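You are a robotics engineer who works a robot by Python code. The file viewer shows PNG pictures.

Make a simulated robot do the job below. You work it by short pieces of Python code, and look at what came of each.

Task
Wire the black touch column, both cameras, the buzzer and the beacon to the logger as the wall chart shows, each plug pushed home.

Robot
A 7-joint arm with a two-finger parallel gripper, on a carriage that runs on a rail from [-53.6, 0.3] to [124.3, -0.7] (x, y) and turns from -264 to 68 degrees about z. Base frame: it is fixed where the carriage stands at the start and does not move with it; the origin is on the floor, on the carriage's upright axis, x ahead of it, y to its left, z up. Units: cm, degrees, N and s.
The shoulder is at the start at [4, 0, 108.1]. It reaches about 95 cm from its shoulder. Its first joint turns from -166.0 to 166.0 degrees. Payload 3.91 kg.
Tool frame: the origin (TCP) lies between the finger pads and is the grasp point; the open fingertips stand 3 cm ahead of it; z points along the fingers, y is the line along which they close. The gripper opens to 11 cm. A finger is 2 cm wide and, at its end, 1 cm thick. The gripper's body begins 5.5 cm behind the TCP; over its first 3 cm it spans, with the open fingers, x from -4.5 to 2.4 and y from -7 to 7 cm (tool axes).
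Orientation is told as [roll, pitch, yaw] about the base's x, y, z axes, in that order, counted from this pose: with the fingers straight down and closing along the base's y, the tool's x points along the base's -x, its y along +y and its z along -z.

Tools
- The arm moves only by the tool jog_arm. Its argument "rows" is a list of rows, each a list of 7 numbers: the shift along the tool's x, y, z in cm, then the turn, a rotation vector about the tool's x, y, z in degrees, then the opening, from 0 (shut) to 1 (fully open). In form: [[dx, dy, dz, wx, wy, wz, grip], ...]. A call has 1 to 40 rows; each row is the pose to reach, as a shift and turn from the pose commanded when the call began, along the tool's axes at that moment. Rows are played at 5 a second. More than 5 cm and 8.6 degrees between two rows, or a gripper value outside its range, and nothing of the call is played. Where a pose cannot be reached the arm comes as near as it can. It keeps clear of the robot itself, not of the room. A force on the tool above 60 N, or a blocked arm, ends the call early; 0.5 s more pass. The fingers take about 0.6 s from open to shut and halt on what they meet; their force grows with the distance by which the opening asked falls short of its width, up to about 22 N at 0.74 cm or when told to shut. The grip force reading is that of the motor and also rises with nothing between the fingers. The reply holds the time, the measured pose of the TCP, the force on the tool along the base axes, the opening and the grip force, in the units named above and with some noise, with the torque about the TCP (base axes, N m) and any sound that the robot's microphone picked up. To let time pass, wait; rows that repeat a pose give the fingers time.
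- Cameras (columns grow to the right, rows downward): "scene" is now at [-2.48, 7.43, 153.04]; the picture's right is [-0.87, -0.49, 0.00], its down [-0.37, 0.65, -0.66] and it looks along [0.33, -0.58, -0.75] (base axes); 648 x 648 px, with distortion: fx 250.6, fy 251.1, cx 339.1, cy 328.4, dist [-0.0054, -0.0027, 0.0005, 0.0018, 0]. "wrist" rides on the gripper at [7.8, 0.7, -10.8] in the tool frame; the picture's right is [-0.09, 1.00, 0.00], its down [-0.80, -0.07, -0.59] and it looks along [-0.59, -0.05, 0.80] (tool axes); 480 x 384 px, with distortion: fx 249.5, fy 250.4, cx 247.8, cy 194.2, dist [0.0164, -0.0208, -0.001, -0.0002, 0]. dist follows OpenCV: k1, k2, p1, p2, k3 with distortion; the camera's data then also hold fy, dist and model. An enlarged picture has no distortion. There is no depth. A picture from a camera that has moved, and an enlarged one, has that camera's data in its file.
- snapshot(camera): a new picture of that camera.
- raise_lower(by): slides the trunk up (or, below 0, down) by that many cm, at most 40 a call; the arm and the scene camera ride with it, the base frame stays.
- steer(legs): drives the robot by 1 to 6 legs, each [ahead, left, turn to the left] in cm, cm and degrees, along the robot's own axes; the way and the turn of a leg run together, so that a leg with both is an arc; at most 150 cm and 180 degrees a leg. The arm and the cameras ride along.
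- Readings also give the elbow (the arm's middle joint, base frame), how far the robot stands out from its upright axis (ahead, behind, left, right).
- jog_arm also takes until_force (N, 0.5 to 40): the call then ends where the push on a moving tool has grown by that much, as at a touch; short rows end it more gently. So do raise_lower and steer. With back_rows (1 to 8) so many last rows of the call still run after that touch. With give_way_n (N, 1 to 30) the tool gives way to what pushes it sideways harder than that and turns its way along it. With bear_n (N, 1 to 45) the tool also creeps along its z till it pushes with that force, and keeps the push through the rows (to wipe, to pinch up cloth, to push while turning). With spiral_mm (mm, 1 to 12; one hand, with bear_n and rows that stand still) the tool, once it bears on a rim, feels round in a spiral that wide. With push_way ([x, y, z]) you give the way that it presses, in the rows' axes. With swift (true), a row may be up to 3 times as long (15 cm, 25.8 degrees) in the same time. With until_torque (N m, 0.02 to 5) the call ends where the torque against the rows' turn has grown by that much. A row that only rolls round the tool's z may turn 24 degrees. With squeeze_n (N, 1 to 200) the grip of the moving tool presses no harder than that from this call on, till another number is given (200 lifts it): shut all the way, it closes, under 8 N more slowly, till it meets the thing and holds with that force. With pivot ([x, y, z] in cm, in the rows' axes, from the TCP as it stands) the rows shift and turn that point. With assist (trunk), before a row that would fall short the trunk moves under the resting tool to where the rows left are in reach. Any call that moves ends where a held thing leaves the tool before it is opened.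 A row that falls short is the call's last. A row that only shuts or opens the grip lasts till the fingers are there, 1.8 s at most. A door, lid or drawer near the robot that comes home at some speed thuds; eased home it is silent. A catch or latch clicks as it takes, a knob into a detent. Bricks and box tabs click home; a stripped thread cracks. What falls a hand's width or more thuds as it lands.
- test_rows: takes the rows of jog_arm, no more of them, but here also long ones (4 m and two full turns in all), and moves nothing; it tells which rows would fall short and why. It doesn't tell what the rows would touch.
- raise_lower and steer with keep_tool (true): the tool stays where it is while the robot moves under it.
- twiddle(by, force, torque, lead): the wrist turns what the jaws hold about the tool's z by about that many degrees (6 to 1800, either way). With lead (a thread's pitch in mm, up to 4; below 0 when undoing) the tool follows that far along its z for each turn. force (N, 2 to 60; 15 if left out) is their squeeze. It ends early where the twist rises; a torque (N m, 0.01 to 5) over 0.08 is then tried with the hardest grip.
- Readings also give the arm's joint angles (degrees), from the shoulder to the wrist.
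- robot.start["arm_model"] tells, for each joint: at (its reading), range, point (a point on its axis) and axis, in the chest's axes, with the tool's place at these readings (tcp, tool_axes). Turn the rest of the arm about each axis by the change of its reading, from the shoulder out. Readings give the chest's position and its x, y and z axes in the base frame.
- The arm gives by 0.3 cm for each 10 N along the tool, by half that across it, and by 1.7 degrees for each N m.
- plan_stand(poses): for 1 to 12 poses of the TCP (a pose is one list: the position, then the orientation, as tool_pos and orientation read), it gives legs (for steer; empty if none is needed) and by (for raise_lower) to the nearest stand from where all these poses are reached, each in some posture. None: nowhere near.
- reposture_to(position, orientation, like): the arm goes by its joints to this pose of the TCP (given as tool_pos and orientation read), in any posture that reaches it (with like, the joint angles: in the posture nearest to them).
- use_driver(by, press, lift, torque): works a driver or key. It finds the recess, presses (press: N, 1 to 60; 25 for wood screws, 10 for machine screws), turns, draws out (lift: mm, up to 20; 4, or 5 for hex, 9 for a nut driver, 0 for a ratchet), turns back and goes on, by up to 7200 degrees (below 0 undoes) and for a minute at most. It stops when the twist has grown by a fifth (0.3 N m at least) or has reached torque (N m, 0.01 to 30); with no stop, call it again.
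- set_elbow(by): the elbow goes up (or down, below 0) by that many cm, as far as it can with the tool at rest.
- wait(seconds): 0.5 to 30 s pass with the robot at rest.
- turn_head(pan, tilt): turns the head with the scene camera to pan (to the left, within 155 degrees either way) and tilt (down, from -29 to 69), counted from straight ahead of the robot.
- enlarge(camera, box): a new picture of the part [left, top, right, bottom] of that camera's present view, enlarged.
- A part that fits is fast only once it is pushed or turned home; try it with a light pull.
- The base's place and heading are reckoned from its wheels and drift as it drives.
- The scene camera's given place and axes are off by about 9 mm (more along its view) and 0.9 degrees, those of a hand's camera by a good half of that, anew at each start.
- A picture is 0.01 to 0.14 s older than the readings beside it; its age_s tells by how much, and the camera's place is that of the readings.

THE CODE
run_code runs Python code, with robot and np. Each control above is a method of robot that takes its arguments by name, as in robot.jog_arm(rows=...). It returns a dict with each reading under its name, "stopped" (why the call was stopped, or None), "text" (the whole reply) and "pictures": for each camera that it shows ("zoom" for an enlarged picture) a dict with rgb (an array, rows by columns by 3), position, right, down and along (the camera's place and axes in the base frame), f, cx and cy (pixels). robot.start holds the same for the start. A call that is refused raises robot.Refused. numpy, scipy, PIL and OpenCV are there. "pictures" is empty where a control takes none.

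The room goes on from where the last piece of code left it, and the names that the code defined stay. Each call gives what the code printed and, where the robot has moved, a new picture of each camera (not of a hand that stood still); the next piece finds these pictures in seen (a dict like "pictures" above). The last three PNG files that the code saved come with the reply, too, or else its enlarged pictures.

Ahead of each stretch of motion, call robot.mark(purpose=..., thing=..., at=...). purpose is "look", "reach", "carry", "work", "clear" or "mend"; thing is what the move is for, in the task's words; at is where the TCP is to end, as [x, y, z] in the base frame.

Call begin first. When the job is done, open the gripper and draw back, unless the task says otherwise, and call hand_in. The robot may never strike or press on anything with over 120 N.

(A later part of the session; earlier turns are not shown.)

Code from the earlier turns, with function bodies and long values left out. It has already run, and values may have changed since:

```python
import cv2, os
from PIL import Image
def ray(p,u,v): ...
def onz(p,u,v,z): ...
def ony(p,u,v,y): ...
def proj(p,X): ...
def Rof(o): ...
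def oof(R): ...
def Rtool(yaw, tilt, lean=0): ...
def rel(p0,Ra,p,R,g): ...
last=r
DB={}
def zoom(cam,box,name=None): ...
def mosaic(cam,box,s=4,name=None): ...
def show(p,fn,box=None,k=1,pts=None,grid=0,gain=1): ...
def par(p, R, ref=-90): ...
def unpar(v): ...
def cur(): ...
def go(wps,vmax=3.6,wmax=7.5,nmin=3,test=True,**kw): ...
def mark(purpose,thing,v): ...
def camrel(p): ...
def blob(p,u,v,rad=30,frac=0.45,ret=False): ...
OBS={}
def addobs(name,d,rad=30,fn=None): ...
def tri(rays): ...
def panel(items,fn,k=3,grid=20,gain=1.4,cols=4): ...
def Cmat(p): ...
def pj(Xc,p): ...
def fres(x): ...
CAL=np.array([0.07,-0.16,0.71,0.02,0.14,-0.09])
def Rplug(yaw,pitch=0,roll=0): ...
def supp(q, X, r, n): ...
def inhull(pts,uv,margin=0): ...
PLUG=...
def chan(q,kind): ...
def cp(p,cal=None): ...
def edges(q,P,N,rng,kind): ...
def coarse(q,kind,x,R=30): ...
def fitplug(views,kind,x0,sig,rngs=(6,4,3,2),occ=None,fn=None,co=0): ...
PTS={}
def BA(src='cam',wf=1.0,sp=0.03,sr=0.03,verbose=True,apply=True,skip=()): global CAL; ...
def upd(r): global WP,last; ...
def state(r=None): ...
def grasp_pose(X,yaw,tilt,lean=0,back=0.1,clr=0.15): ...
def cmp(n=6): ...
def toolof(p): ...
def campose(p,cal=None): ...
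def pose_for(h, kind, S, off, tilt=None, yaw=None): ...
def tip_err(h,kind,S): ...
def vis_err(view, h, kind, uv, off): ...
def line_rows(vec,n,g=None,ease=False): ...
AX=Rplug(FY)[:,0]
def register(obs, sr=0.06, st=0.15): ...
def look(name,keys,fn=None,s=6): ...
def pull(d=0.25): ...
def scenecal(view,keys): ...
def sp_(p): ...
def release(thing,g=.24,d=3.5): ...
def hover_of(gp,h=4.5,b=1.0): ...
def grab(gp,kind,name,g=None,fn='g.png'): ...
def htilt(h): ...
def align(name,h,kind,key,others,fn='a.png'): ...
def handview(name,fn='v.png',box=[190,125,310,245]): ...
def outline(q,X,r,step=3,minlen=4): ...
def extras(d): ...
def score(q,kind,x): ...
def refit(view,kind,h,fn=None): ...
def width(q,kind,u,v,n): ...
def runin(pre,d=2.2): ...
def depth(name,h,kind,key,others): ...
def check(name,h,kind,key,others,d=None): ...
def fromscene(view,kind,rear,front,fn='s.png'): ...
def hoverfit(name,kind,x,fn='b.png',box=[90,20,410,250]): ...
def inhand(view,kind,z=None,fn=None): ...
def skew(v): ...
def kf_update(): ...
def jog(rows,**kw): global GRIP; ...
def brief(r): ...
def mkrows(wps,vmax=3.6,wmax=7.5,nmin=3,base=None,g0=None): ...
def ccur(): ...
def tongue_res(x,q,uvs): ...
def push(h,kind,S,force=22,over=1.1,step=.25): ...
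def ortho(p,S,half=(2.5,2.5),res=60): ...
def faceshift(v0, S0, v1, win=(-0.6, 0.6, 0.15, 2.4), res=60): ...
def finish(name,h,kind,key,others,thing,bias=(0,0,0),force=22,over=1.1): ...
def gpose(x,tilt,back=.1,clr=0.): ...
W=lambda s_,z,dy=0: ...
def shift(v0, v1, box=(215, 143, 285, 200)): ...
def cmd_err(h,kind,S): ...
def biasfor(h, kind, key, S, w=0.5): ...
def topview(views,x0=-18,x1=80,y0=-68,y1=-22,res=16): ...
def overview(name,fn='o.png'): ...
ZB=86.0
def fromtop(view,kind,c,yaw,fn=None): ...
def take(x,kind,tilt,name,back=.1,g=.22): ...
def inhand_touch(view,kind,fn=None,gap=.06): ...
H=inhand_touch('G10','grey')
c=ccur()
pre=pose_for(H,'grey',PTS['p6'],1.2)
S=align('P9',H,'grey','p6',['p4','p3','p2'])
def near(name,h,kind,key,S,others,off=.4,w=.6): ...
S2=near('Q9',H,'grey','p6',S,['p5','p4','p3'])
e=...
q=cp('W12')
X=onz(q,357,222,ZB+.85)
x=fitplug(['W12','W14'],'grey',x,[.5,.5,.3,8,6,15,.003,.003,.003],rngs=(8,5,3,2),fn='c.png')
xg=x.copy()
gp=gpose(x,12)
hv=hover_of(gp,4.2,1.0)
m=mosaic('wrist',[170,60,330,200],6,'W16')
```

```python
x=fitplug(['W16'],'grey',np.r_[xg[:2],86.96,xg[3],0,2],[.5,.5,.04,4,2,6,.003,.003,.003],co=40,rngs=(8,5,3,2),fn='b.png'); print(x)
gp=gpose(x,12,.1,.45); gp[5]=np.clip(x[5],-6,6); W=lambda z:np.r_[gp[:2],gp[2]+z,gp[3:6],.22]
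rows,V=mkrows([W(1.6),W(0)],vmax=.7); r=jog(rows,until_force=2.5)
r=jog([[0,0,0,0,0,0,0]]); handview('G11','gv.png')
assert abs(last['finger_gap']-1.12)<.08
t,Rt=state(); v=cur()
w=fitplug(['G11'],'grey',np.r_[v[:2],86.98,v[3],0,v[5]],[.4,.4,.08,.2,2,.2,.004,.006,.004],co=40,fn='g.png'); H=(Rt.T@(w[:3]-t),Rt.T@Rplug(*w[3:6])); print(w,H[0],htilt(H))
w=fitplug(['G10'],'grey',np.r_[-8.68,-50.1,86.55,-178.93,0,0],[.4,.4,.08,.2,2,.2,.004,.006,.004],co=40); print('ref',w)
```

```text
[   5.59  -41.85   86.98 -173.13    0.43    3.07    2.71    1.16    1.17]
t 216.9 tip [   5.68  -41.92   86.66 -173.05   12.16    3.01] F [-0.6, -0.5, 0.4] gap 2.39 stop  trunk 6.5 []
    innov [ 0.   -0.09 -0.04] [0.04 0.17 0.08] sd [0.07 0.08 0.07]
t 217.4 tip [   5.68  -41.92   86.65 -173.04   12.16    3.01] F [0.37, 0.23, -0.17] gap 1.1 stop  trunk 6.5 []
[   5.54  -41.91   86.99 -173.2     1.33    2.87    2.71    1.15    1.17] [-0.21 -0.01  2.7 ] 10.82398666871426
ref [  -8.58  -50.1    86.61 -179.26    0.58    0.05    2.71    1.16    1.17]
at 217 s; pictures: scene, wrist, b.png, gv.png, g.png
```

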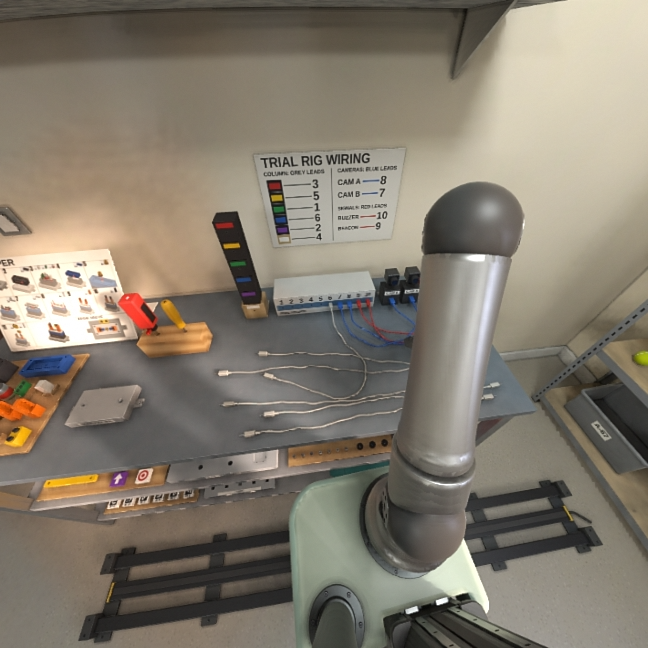

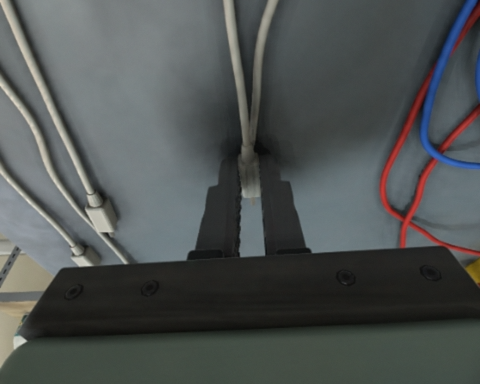

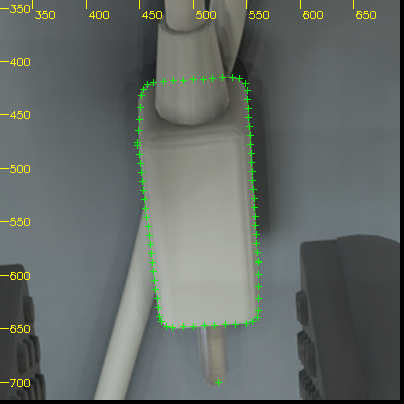

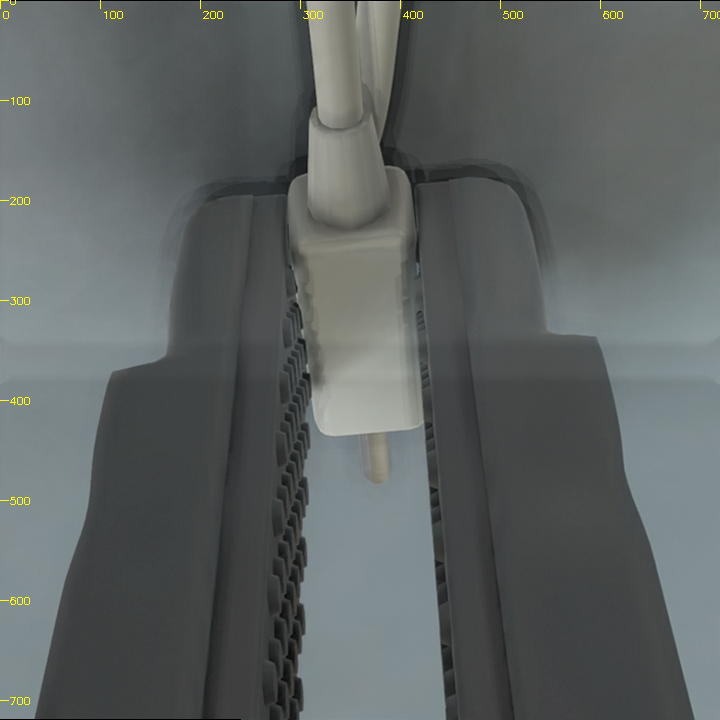

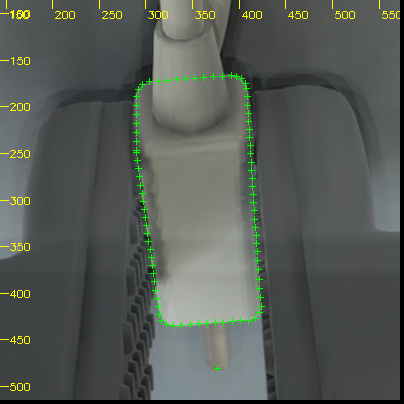

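```python
H=(np.array([-.21,-.003,2.69]),Rtool(0,11.5).T)
def tologger(h,key,thing,mid,off=1.1,vmax=2.3):
    c=ccur(); pre=pose_for(h,'grey',PTS[key],off); tl=pre[4]
    mark('carry',thing,pose_for(h,'grey',PTS[key],-1.4))
    return go([c+[.3,0,2,0,0,0]]+[list(w)+[tl,0] for w in mid]+[[pre[0],-61.3,90.1,-90.4,tl,0],runin(pre,1.8),pre],vmax=vmax,wmax=6.5)
r=tologger(H,'p2','second grey lead to logger port 2',[[12,-47,96,-150],[30,-54,98.5,-110],[47.5,-57.5,94,-92]],vmax=2.1)
S=align('P10',H,'grey','p2',['p1','p3','p4','p5']); handview('P10'); Image.fromarray(shift('G11','P10')).save('c.png'); overview('S13')
```

```text
t 224.3 tip [ 49.89 -66.    89.32 -90.21  11.56   0.01] F [0.6, 0.7, 0.0] gap 1.1 stop  trunk 6.5 []
    innov [ 0.08  0.1  -0.17] [-0.06 -0.01  0.19] sd [0.06 0.08 0.07]
reg [0.06 0.08 0.03 0.   0.01 0.01] res [ 1.1  -0.39  0.07 -0.59 -2.08  1.13  0.92 -0.28  0.04  0.11]
socket [ 49.7  -70.17  89.81] map [ 49.72 -70.17  89.8 ] err [-1.27  0.17 -0.14]
at 224 s; pictures: scene, wrist, v.png, c.png, o.png
```

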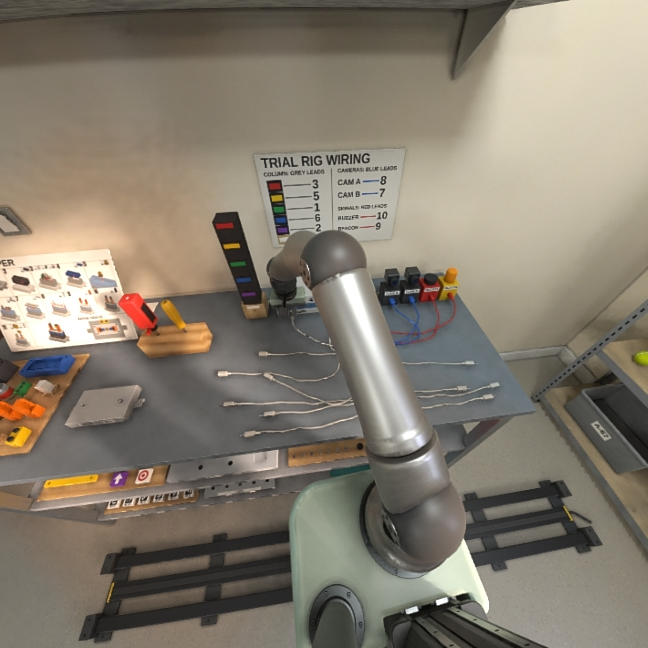

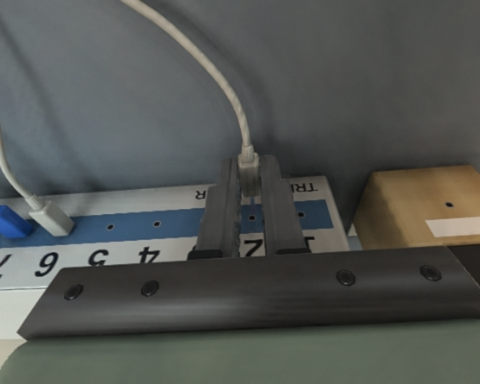

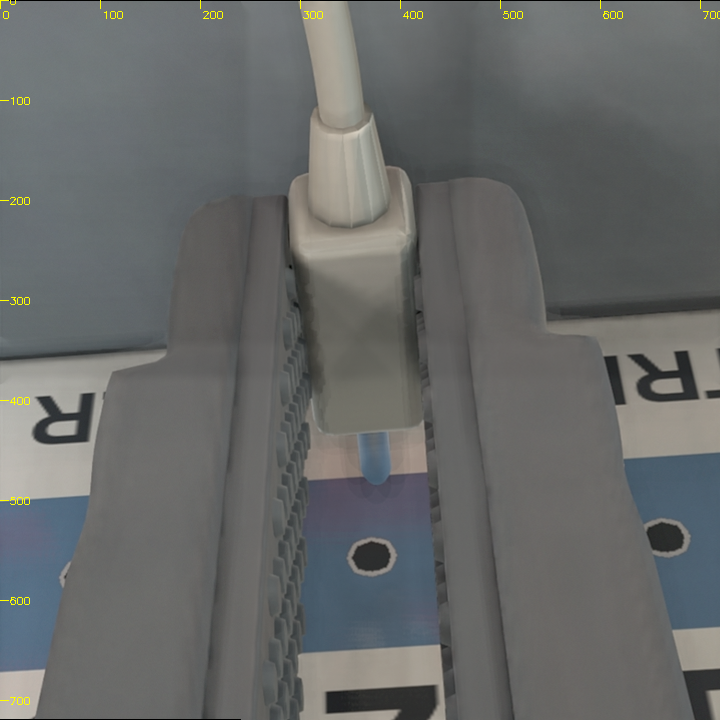

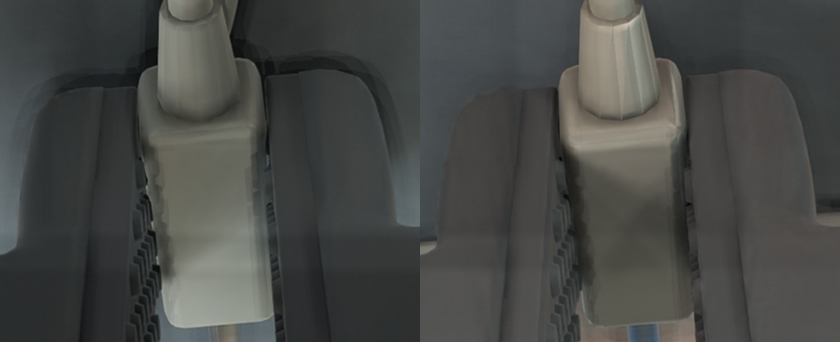

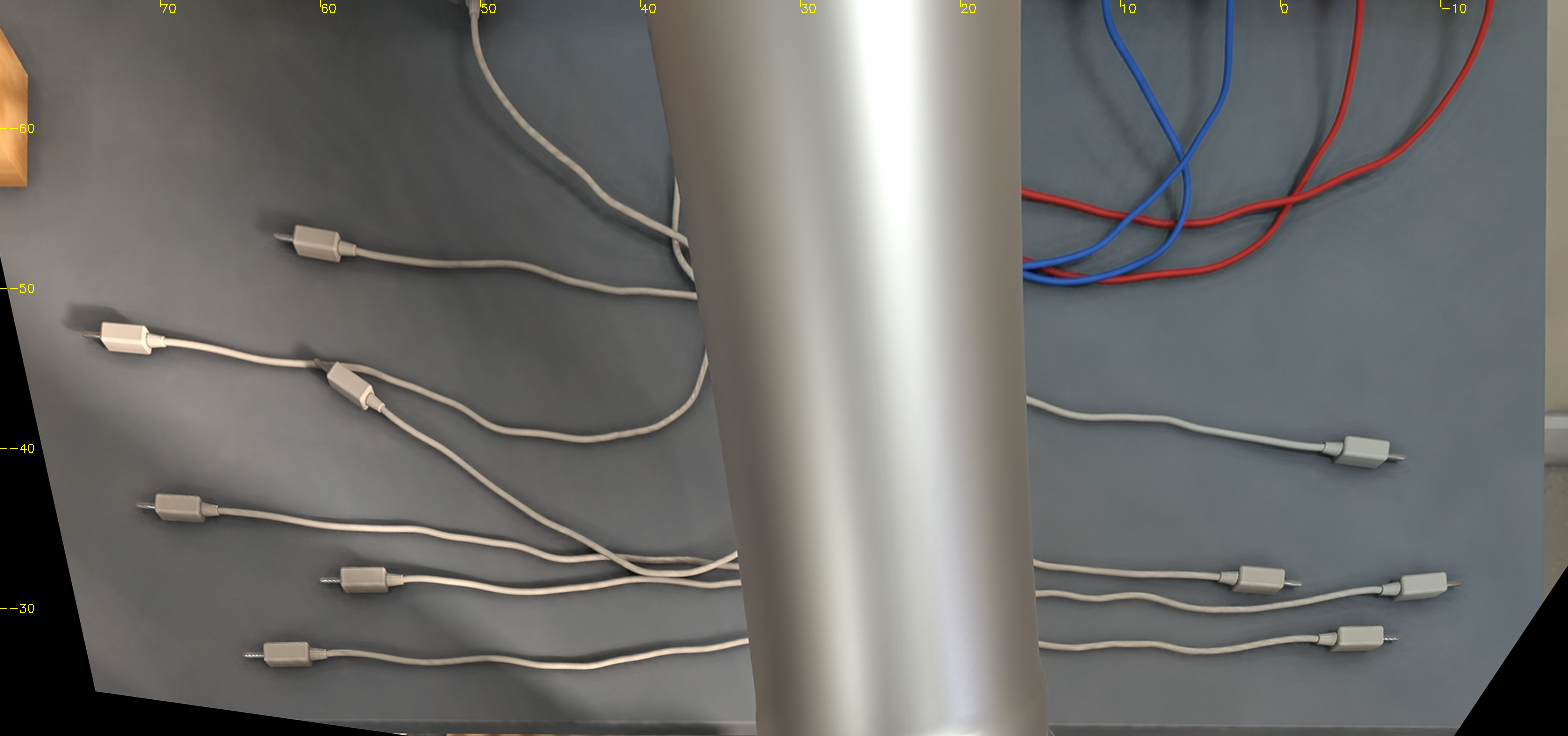

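```python
OBS.pop(('P10_p3','p3'),None)
PTS['white']=ony(cp('W1'),*OBS[('W1','white')],-70.2)
_look=look
def look(name,keys,fn=None):
    q=cp(WP); ok=[]; closed=last['finger_gap']<1.8
    for k in keys:
        u,v=proj(q,PTS[k]); s_=np.clip((v-160)/95,0,1); l=(213-22*s_)-(last['finger_gap']-1.1)*9-5; rr=(283+27*s_)+(last['finger_gap']-1.1)*9+5
        if v>148 and l<u<rr and not(240<u<262): continue
        ok.append(k)
    return _look(name,ok,fn)
ob=look('P10w',['white'],'c.png'); print(tri([ray(cp('W1'),*OBS[('W1','white')]),ray(cp('P10w_white'),*OBS[('P10w_white','white')])]))
S=align('P10',H,'grey','p2',['p1','p4','p5'])
def plugin(name,h,key,S,others,thing,force=20):
    mark('work',thing,pose_for(h,'grey',PTS[key],-1.4))
    S2=near(name+'n',h,'grey',key,S,others); e=tip_err(h,'grey',S2)
    if np.hypot(e[1],e[2])>.18: handview(name+'v'); print('OFF'); return False
    return finish(name,h,'grey',key,others,thing,bias=biasfor(h,'grey',key,S2,.7),force=force)
ok=plugin('R10',H,'p2',S,['p1','p4','p5'],'second grey lead into logger port 2')
```

```text
(array([ 63.48, -70.1 ,  89.85]), [0.07, 0.07])
reg [0.08 0.09 0.04 0.   0.01 0.  ] res [ 0.08 -0.24  0.32 -0.09 -0.35  0.31]
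socket [ 49.7  -70.19  89.8 ] map [ 49.7  -70.19  89.8 ] err [-1.29  0.17 -0.13]
seen [-1.29  0.17 -0.13] cmd [-1.14  0.02 -0.04]
t 225.5 tip [ 49.57 -66.62  89.51 -90.27  11.57  -0.01] F [0.1, -0.8, 0.3] gap 1.1 stop  trunk 6.5 []
    innov [-0.15  0.18 -0.03] [-0.07  0.01  0.13] sd [0.06 0.07 0.06]
reg [ 0.12 -0.1  -0.   -0.    0.02  0.01] res 0.4 err [-0.47 -0.11  0.02]
seen [-0.47 -0.11  0.02] cmd [-0.45 -0.11  0.05]
push from 0.45 corr [ 0.11 -0.   -0.03 -0.03 -0.01  0.01]
t 228.4 tip [ 49.68 -68.64  89.6  -90.28  10.78  -0.28] F [-0.7, 3.5, 1.3] gap 1.09 stop stopped in row 12: the force on the tool changed trunk 6.4 ['heard: snap']
depth [1.35 0.   0.01] res 0.4 marks 3
t 229.3 tip [ 49.68 -68.64  89.57 -90.26  11.62   0.17] F [0.76, -4.08, -0.69] gap 1.09 stop  trunk 6.4 []
depth [ 1.35 -0.    0.02] res 0.3 marks 3
HOME
at 229 s; pictures: scene, wrist, c.png, a.png, v.png
```

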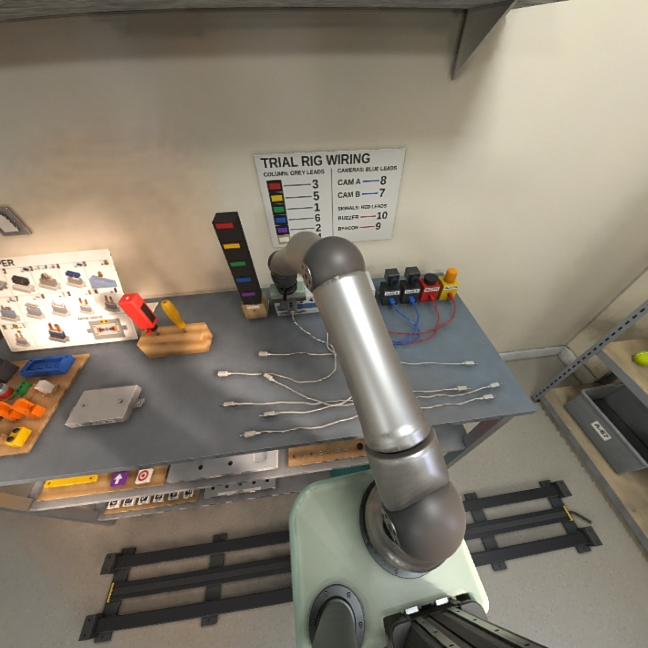

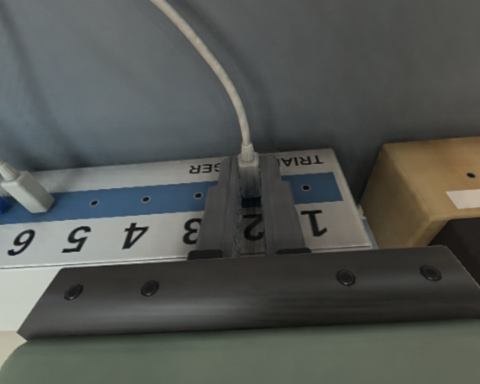

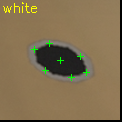

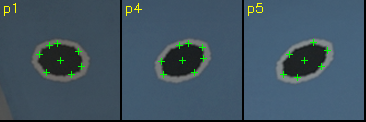

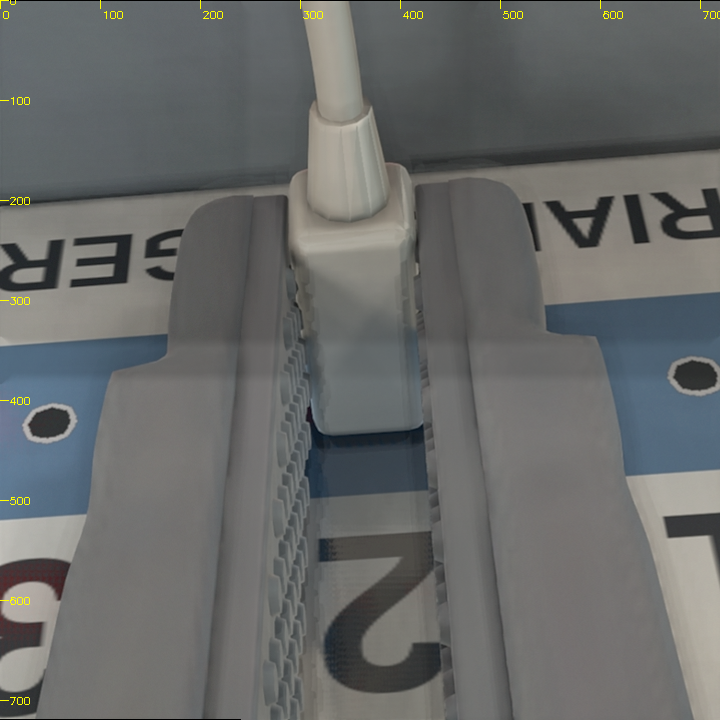

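```python
assert ok
_it=inhand_touch
def inhand_touch(view,kind,fn=None,gap=.025): return _it(view,kind,fn,gap)
def fetch(x,thing,mid,tilt,name,back=.1,g=.22):
    gp=gpose(x,tilt,back); hv=hover_of(gp,3.4,.7); mark('reach',thing,gp)
    r=go([list(w)+[tilt,0,g] for w in mid]+[np.r_[hv,g]])
    return hoverfit(name,'grey',x,box=[150,60,350,200])
release('second grey lead in port 2',g=.18)
x0=fromtop('S13','grey',(-4.8,-39.6),-188)
x=fetch(x0,'right plug of the third grey lead',[[43,-59,97.5,-108],[8,-42,96,-176]],12,'W17')
assert np.linalg.norm(x[:2]-x0[:2])<.5
H=take(x,'grey',12,'G12')
```

```text
t 231.2 tip [ 49.62 -67.58  92.94 -90.25  11.62   0.2 ] F [0.4, -0.4, 0.0] gap 2.02 stop  trunk 6.4 []
    innov [-0.2   0.05  0.01] [-0.12 -0.19  0.15] sd [0.07 0.14 0.07]
scene [  -4.88  -39.6    86.58 -187.81]
t 235.8 tip [  -4.03  -39.73   89.71 -187.85   12.02    0.14] F [0.1, -0.5, 0.4] gap 2.39 stop  trunk 6.4 []
    innov [ 0.06 -0.01  0.06] [-0.14  0.04 -0.05] sd [0.07 0.11 0.1 ]
hover [  -4.82  -39.65   86.63 -187.36   -0.02    0.32    2.71    1.18    1.17]
t 238.4 tip [  -4.62  -39.71   86.13 -187.27   12.02    0.1 ] F [-0.2, -1.0, -0.2] gap 2.39 stop stopped in row 9: the force on the tool changed  trunk 6.4 []
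    innov [ 0.1  -0.04  0.  ] [-0.09  0.03  0.09] sd [0.08 0.09 0.14]
height over touch -0.12
t 239.0 tip [  -4.62  -39.7    86.12 -187.28   12.02    0.09] F [0.01, -0.18, 0.2] gap 1.1 stop  trunk 6.4 []
plug [  -4.81  -39.66   86.46 -187.5     0.11    0.07    2.73    1.15    1.19] in hand [-0.27 -0.01  2.7 ] axis [-0.98 -0.    0.21] tilt 11.91
at 239 s; pictures: scene, wrist, b.png, gv.png, g.png
```

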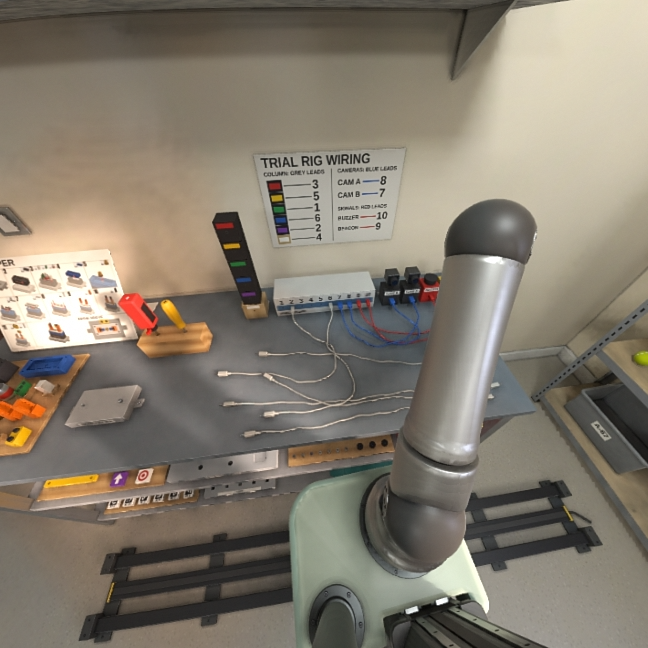

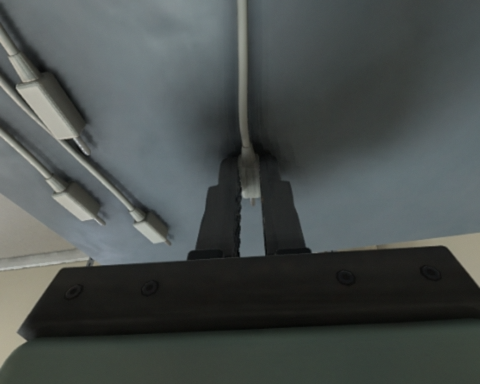

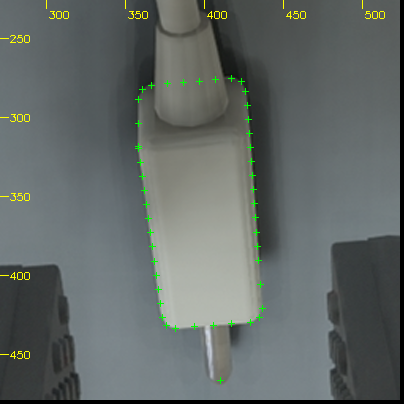

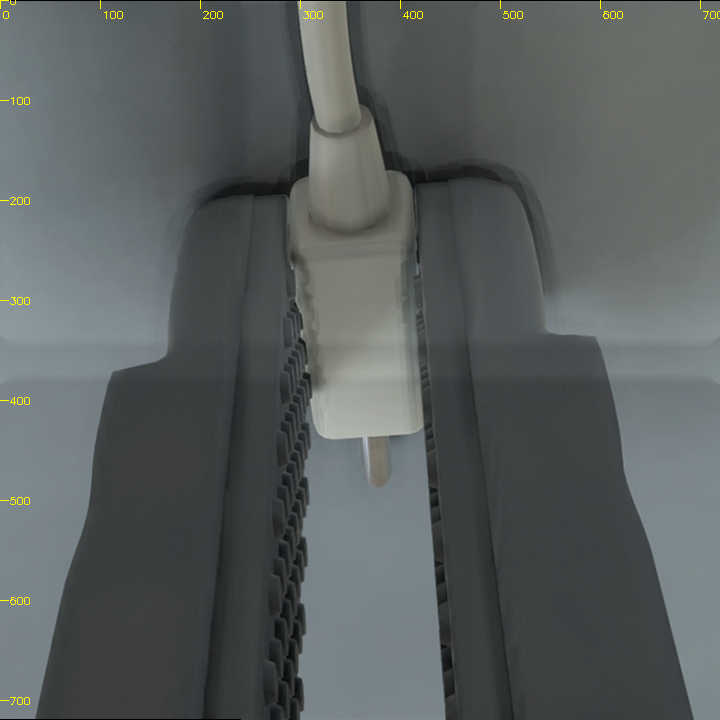

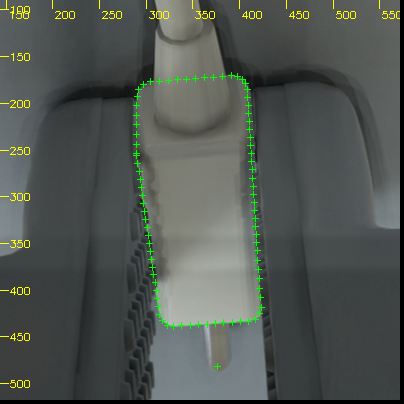

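```python
def near(name,h,kind,key,S,others,off=.42,w=.3):
    b=biasfor(h,kind,key,S,w)
    r=go([pose_for(h,kind,PTS[key]+b,off)],vmax=.4,wmax=2,nmin=3,test=False)
    ob=look(name,others,'a.png'); x,e=register(ob); S2=PTS[key]-x[:3]; print('reg',x,'res',np.abs(e).max().round(1),'err',tip_err(h,kind,S2)); return S2
def moved(v0,v1):
    # image shift of the housing's rear and front edges (px)
    im=shift(v0,v1).astype(np.float32).mean(2); w=im.shape[1]//2; out=[]
    for (t,b,l,rr) in ((45,150,150,255),(290,341,165,205)):
        A,B=[cv2.Sobel(cv2.GaussianBlur(I,(0,0),1.5),cv2.CV_32F,0,1) for I in (im[:,:w],im[:,w:])]; A,B=np.abs(A),np.abs(B); b=min(b,A.shape[0]-12)
        sc=cv2.matchTemplate(B[t-12:b+12,l:rr],A[t:b,l:rr],cv2.TM_CCOEFF_NORMED); out.append((int(sc.argmax())-12,round(float(sc.max()),2)))
    Image.fromarray(shift(v0,v1)).save('c.png'); print('in-hand shift',out); return abs(out[0][0])
assert H is not None and abs(last['finger_gap']-1.11)<.06
r=tologger(H,'p4','third grey lead to logger port 4',[[3,-45,96,-158],[24,-54,98.5,-110],[40.5,-57.5,94.5,-92]],vmax=2.3)
S=align('P11',H,'grey','p4',['p1']); handview('P11'); mv=moved('G12','P11')
if mv<3 and not r['stopped']: ok=plugin('R11',H,'p4',S,['p1','p3'],'third grey lead into logger port 4')
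overview('S14')
```

```text
t 245.9 tip [ 42.7  -66.2   89.4  -90.41  11.73  -0.29] F [0.3, 0.1, 0.3] gap 1.1 stop  trunk 6.4 []
    innov [-0.09 -0.22 -0.1 ] [ 0.18  0.29 -0.01] sd [0.07 0.09 0.11]
reg [ 0.17 -0.02  0.03 -0.   -0.    0.  ] res [ 0.13 -0.01  0.01  0.03]
socket [ 42.58 -70.02  89.83] map [ 42.59 -70.02  89.83] err [-0.87  0.07 -0.09]
in-hand shift [(0, 0.79), (-2, 0.75)]
seen [-0.87  0.07 -0.09] cmd [-1.   -0.05 -0.1 ]
t 247.6 tip [ 42.74 -66.58  89.6  -90.39  11.75  -0.32] F [0.3, 0.4, 0.0] gap 1.1 stop  trunk 6.4 []
    innov [-0.01  0.08  0.1 ] [0.16 0.32 0.01] sd [0.07 0.08 0.09]
reg [ 0.06 -0.01 -0.06  0.   -0.   -0.  ] res 0.3 err [-0.51  0.    0.02]
seen [-0.51  0.    0.02] cmd [-0.44 -0.03  0.01]
push from 0.44 corr [ 0.01 -0.   -0.02 -0.01  0.02  0.04]
t 251.0 tip [ 42.79 -68.51  89.68 -90.5   11.35  -0.02] F [0.9, 3.7, 1.8] gap 1.1 stop stopped in row 12: the force on the tool changed trunk 6.4 ['heard: snap']
depth [ 1.41 -0.02 -0.04] res 0.2 marks 2
t 251.9 tip [ 42.79 -68.51  89.65 -90.48  12.21  -0.03] F [-0.03, -4.09, 1.12] gap 1.1 stop  trunk 6.4 []
depth [ 1.41 -0.02 -0.04] res 0.2 marks 2
HOME
at 252 s; pictures: scene, wrist, a.png, v.png, o.png
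```

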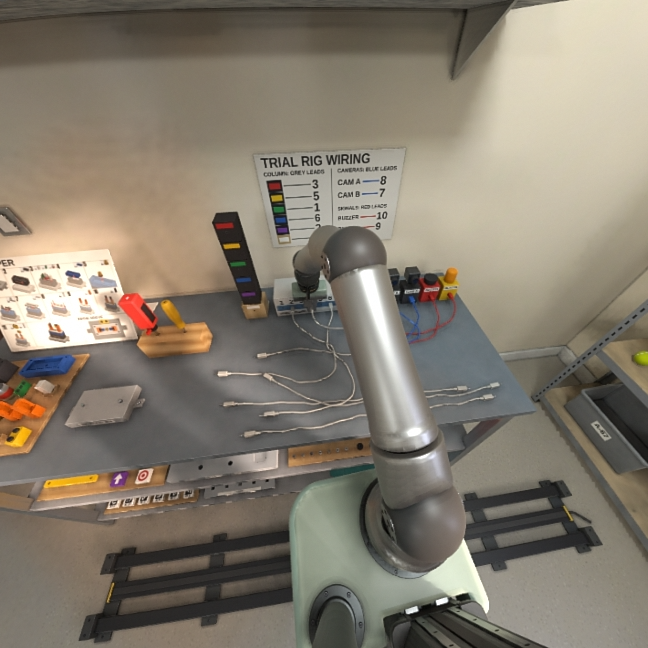

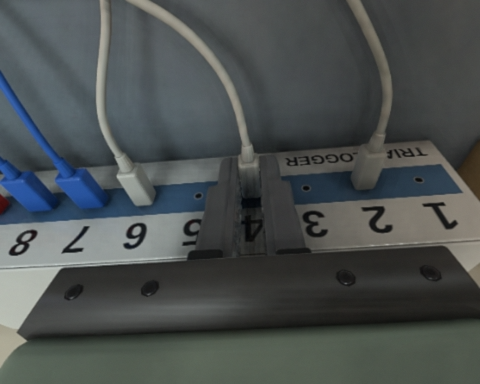

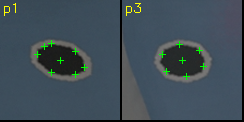

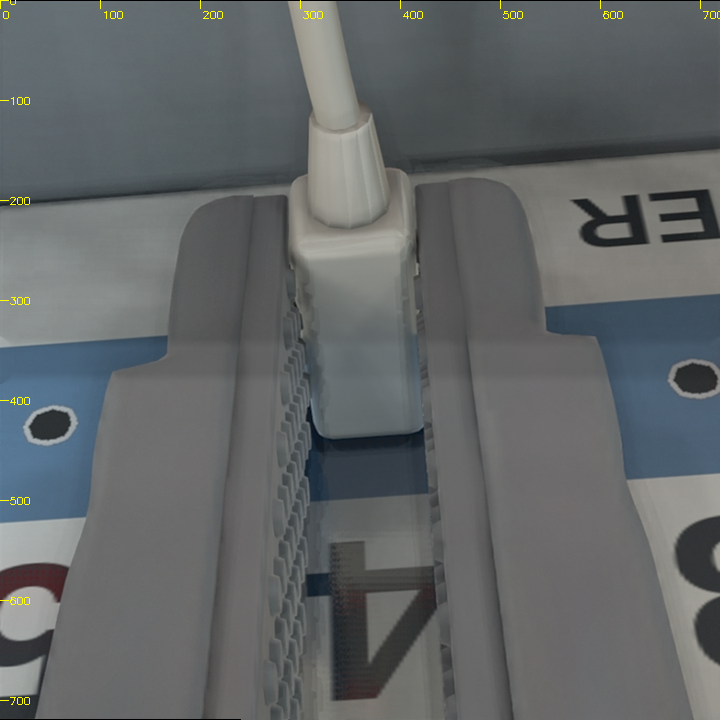

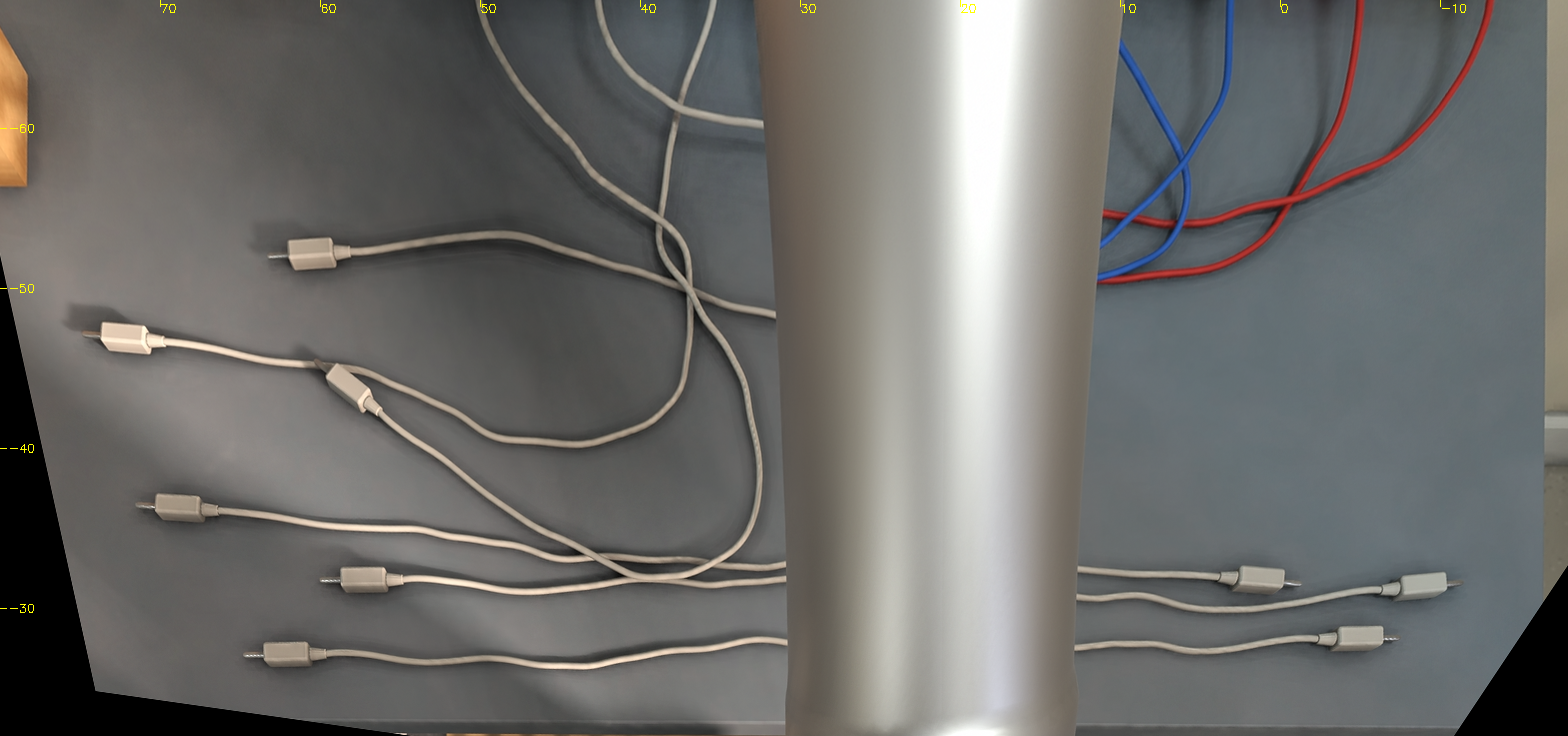

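```python
assert ok
_=look('R11w',['white'])
for k in list(OBS):
    if k[0] in('R11w_white',): del OBS[k]
old=dict(PTS)
_=BA('cam',1,sp=.08,sr=.05,verbose=1,apply=True)
for k in PTS: print(k,PTS[k],PTS[k]-old[k])
print(CAL)
SCAL=scenecal('S1',['p1','p2','p3','p4','p5','p6','p7','p8','p9','p10','camA','camB','white'])
print('purple',tri([ray(cp('W1'),*OBS[('W1','purple')]),ray(sp_('S1'),*OBS[('S1','purple')])]))
for k in ('white','purple','blue','green','yellow','red'): print(k,ony(sp_('S1'),*OBS[('S1',k)],PTS['white'][1]))
q=cp('W1'); print('W1 purple',ony(q,*OBS[('W1','purple')],PTS['white'][1]))
```

```text
cam cost 161.3 cal [ 0.12 -0.18  0.59  0.09  0.24 -0.07  0.96  0.07] df -0.0005 sd [0.02 0.02 0.03 0.07 0.06 0.04] rms 0.31 finger 0.57
bea [-10.65 -69.7   89.46] [ 0.04 -0.    0.04]
buz [ -2.95 -69.75  89.46] [ 0.03 -0.01  0.04]
camB [  4.77 -69.8   89.45] [ 0.03 -0.01  0.05]
p6 [ 35.72 -69.99  89.94] [-0.02 -0.    0.05]
p7 [ 32.21 -69.94  89.96] [-0.02 -0.    0.05]
p8 [ 28.72 -69.92  89.97] [-0.01  0.01  0.06]
p9 [ 25.23 -69.9   89.97] [-0.   -0.    0.05]
r1 [ -2.51 -62.71  86.61] [ 0.02 -0.03  0.04]
r2 [ -2.55 -59.    86.59] [ 0.02 -0.03  0.03]
camA [ 12.48 -69.85  89.45] [0.01 0.   0.06]
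p1 [ 53.2  -70.07  89.95] [-0.08  0.05  0.12]
p4 [ 42.72 -70.01  89.95] [-0.03  0.04  0.1 ]
p5 [ 39.22 -70.01  89.95] [-0.03  0.01  0.07]
p10 [ 21.73 -69.89  89.96] [ 0.   -0.03  0.04]
p2 [ 49.7  -70.03  89.97] [-0.08  0.06  0.13]
p3 [ 46.18 -69.97  89.99] [-0.09  0.1   0.15]
white [ 63.45 -70.14  89.93] [-0.15  0.06  0.29]
[ 0.12 -0.18  0.59  0.09  0.24 -0.07]
[ 0.38  0.07 -0.11 -0.17 -0.72 -0.58] 0.20480410697221452
purple (array([ 63.31, -69.72,  96.24]), [0.02, 0.02])
white [ 63.43 -70.14  89.94]
purple [ 63.44 -70.14  95.91]
blue [ 63.46 -70.14 101.9 ]
green [ 63.47 -70.14 107.89]
yellow [ 63.48 -70.14 113.88]
red [ 63.49 -70.14 119.86]
W1 purple [ 63.53 -70.14  95.8 ]
at 252 s; pictures: none, as the robot has not moved
```

```python
ks=['p%d'%i for i in range(1,11)]; A=np.array([PTS[k] for k in ks]); i_=np.arange(10); use=i_!=2
for j in range(3): A[:,j]=np.polyval(np.polyfit(i_[use],A[use,j],1),i_)
PTS.update(zip(ks,A)); print(A[[0,2,4,9]])
for i,k in enumerate(('purple','blue','green','yellow','red')): PTS[k]=PTS['white']+[0,0,6.0*(i+1)]
release('third grey lead in port 4',g=.18)
x0=fromtop('S14','grey',(60.5,-52),2)
x=fetch(x0,'free plug of the grey lead in port 4',[[47,-60,96,-60]],22,'W18',back=.25)
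assert np.linalg.norm(x[:2]-x0[:2])<.5
H=take(x,'grey',22,'G13',back=.2)
```

```text
[[ 53.21 -70.07  89.95]
 [ 46.21 -70.03  89.95]
 [ 39.22 -69.99  89.95]
 [ 21.73 -69.89  89.96]]
t 253.8 tip [ 42.92 -67.68  92.96 -90.51  11.61   0.  ] F [0.2, 0.8, -0.3] gap 2.02 stop  trunk 6.4 []
    innov [ 0.15 -0.24  0.04] [ 0.29 -0.01 -0.11] sd [0.08 0.14 0.08]
scene [ 60.37 -52.03  86.58   3.44]
t 257.3 tip [ 59.26 -52.1   89.74   3.54  21.85  -0.15] F [-0.3, -1.0, -0.8] gap 2.4 stop  trunk 6.4 []
    innov [-0.16 -0.01 -0.07] [-0.16  0.14  0.11] sd [0.07 0.1  0.08]
hover [ 60.32 -52.16  86.64   3.57  -0.02   0.31   2.71   1.18   1.17]
t 259.9 tip [ 60.22 -51.89  86.32   3.5   21.9   -0.04] F [-0.9, -0.1, 0.3] gap 2.4 stop stopped in row 9: the force on the tool changed  trunk 6.4 []
    innov [0.1  0.28 0.  ] [-0.05  0.1  -0.07] sd [0.08 0.09 0.14]
height over touch -0.09
t 260.4 tip [ 60.22 -51.89  86.32   3.5   21.9   -0.04] F [0.0, 0.23, 0.2] gap 1.1 stop  trunk 6.4 []
plug [ 60.53 -51.88  86.5    3.29   0.15  -0.03   2.72   1.15   1.2 ] in hand [-0.36 -0.01  2.94] axis [-0.93 -0.    0.37] tilt 21.75
at 260 s; pictures: scene, wrist, b.png, gv.png, g.png
```

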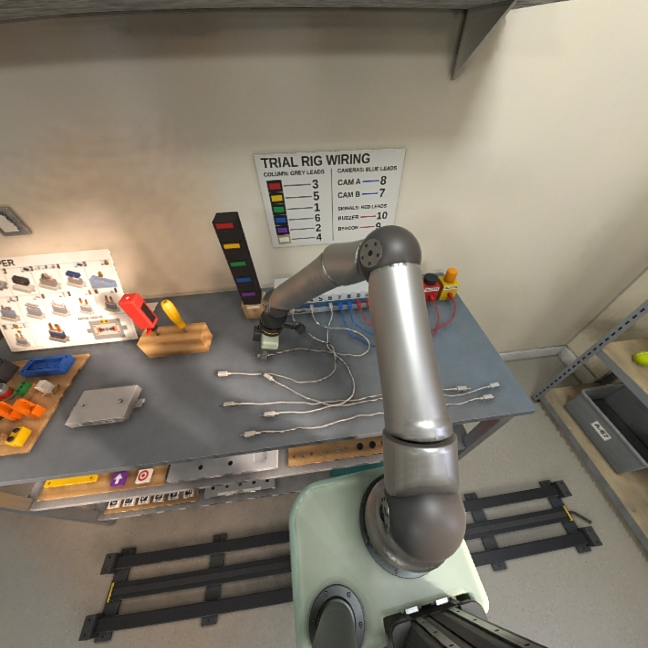

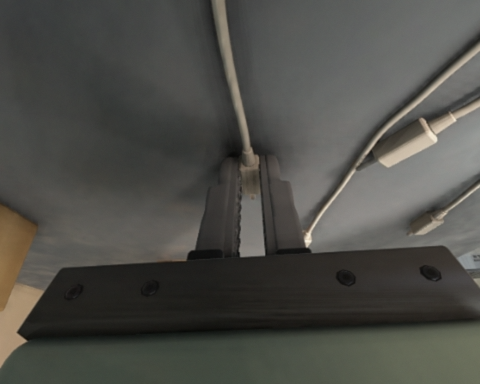

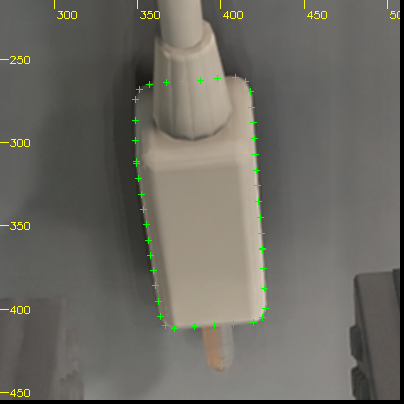

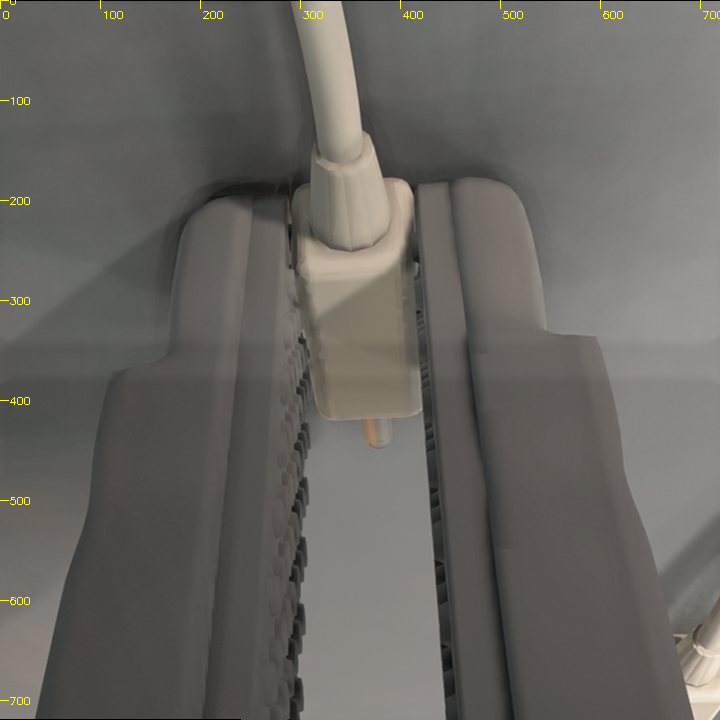

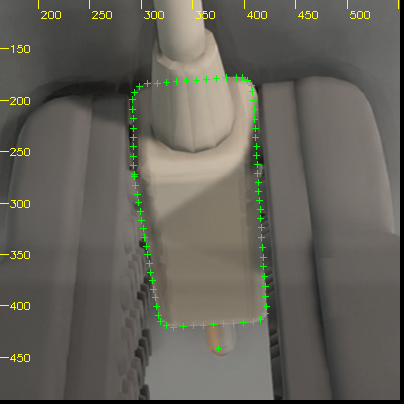

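```python
def tocolumn(h,key,thing,mid,off=1.2,vmax=2.1,run=2.2):
    c=ccur(); pre=pose_for(h,'grey',PTS[key],off); tl=pre[4]
    mark('carry',thing,pose_for(h,'grey',PTS[key],-1.4))
    return go([c+[0,0,2,0,0,0]]+[list(w)+[tl,0] for w in mid]+[runin(pre,run),pre],vmax=vmax,wmax=6.5)
assert H is not None and abs(last['finger_gap']-1.11)<.06
r=tocolumn(H,'white','port-4 lead to the white socket',[[62.5,-55,90.5,-45],[63.4,-60.5,89.9,-86]])
S=align('P12',H,'grey','white',['p1']); handview('P12',box=[150,125,350,255]); mv=moved('G13','P12'); print(r['joint angles'])
```

```text
t 264.8 tip [ 63.42 -65.77  89.76 -90.38  21.79   0.03] F [1.3, -0.9, -0.4] gap 1.09 stop  trunk 6.4 []
    innov [-0.08  0.1   0.02] [-0.04 -0.03  0.02] sd [0.07 0.08 0.1 ]
reg [ 0.    0.01 -0.02  0.   -0.   -0.  ] res [ 0.    0.07 -0.   -0.09]
socket [ 63.45 -70.15  89.94] map [ 63.45 -70.15  89.95] err [-1.3  -0.07  0.01]
in-hand shift [(-1, 0.68), (0, 0.77)]
[-37.4, 50.8, -12.9, 75.7, -3.5, 36.0, 36.8]
at 265 s; pictures: scene, wrist, a.png, v.png, c.png
```

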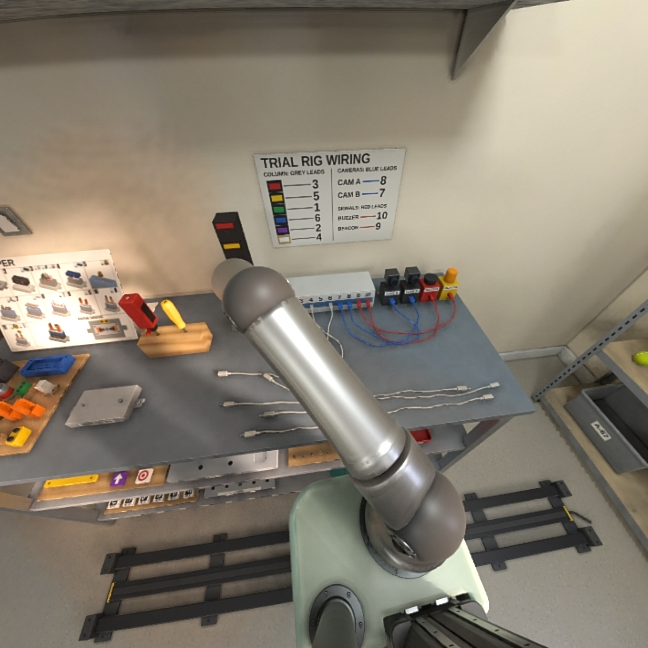

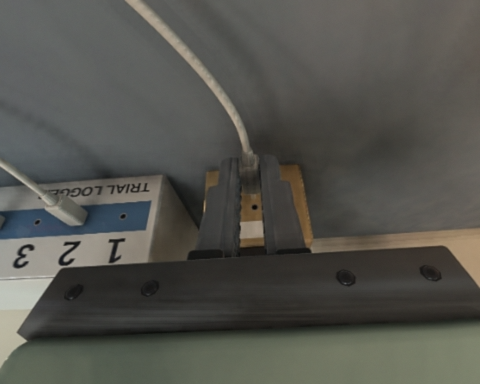

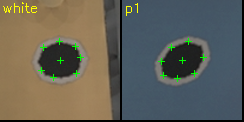

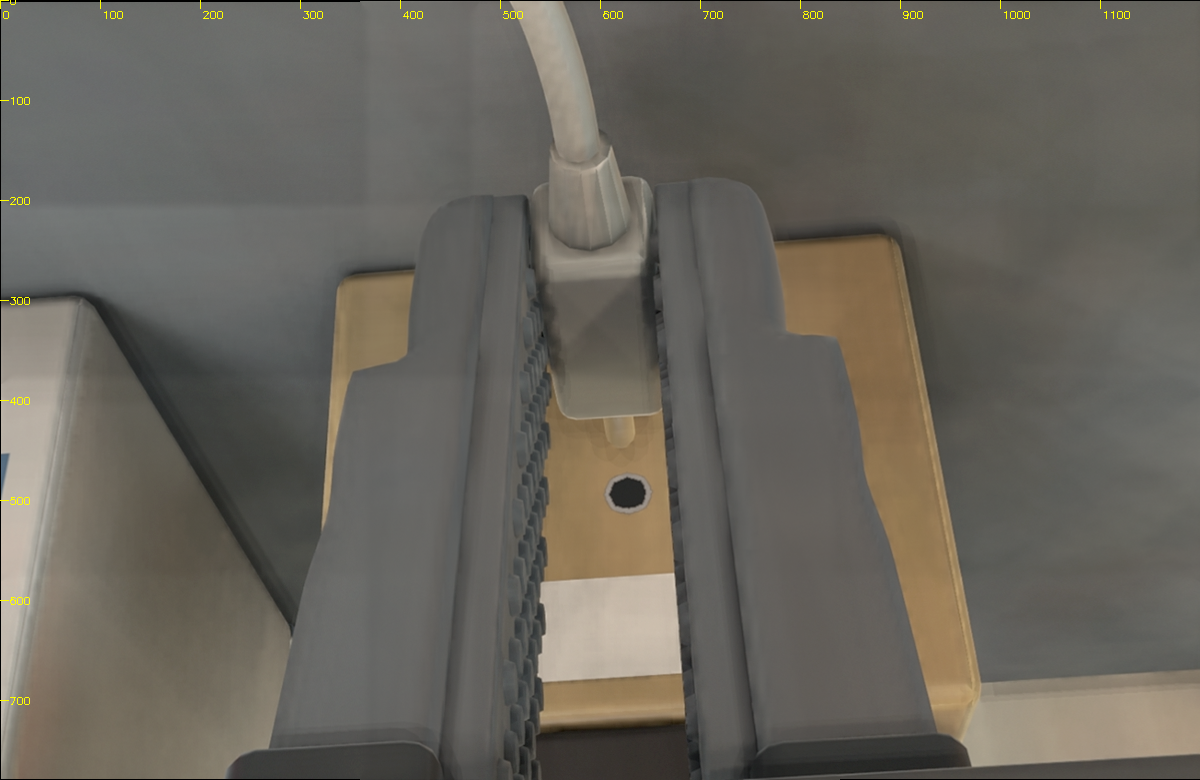

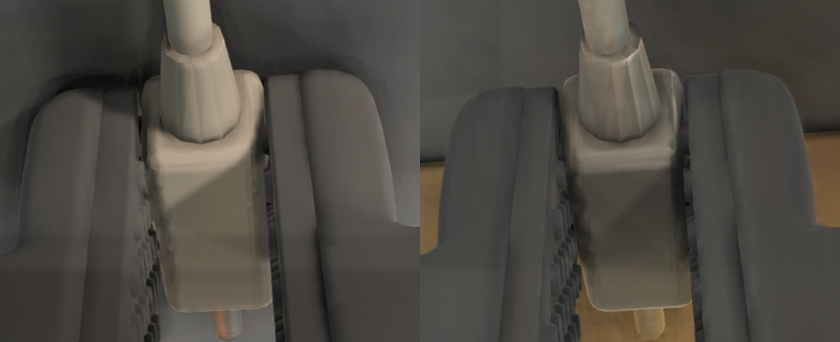

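```python
import inspect
print(cur(), S)
```

```text
[ 63.42 -65.77  89.76 -90.38  21.79   0.03] [ 63.45 -70.15  89.94]
at 265 s; pictures: none, as the robot has not moved
```

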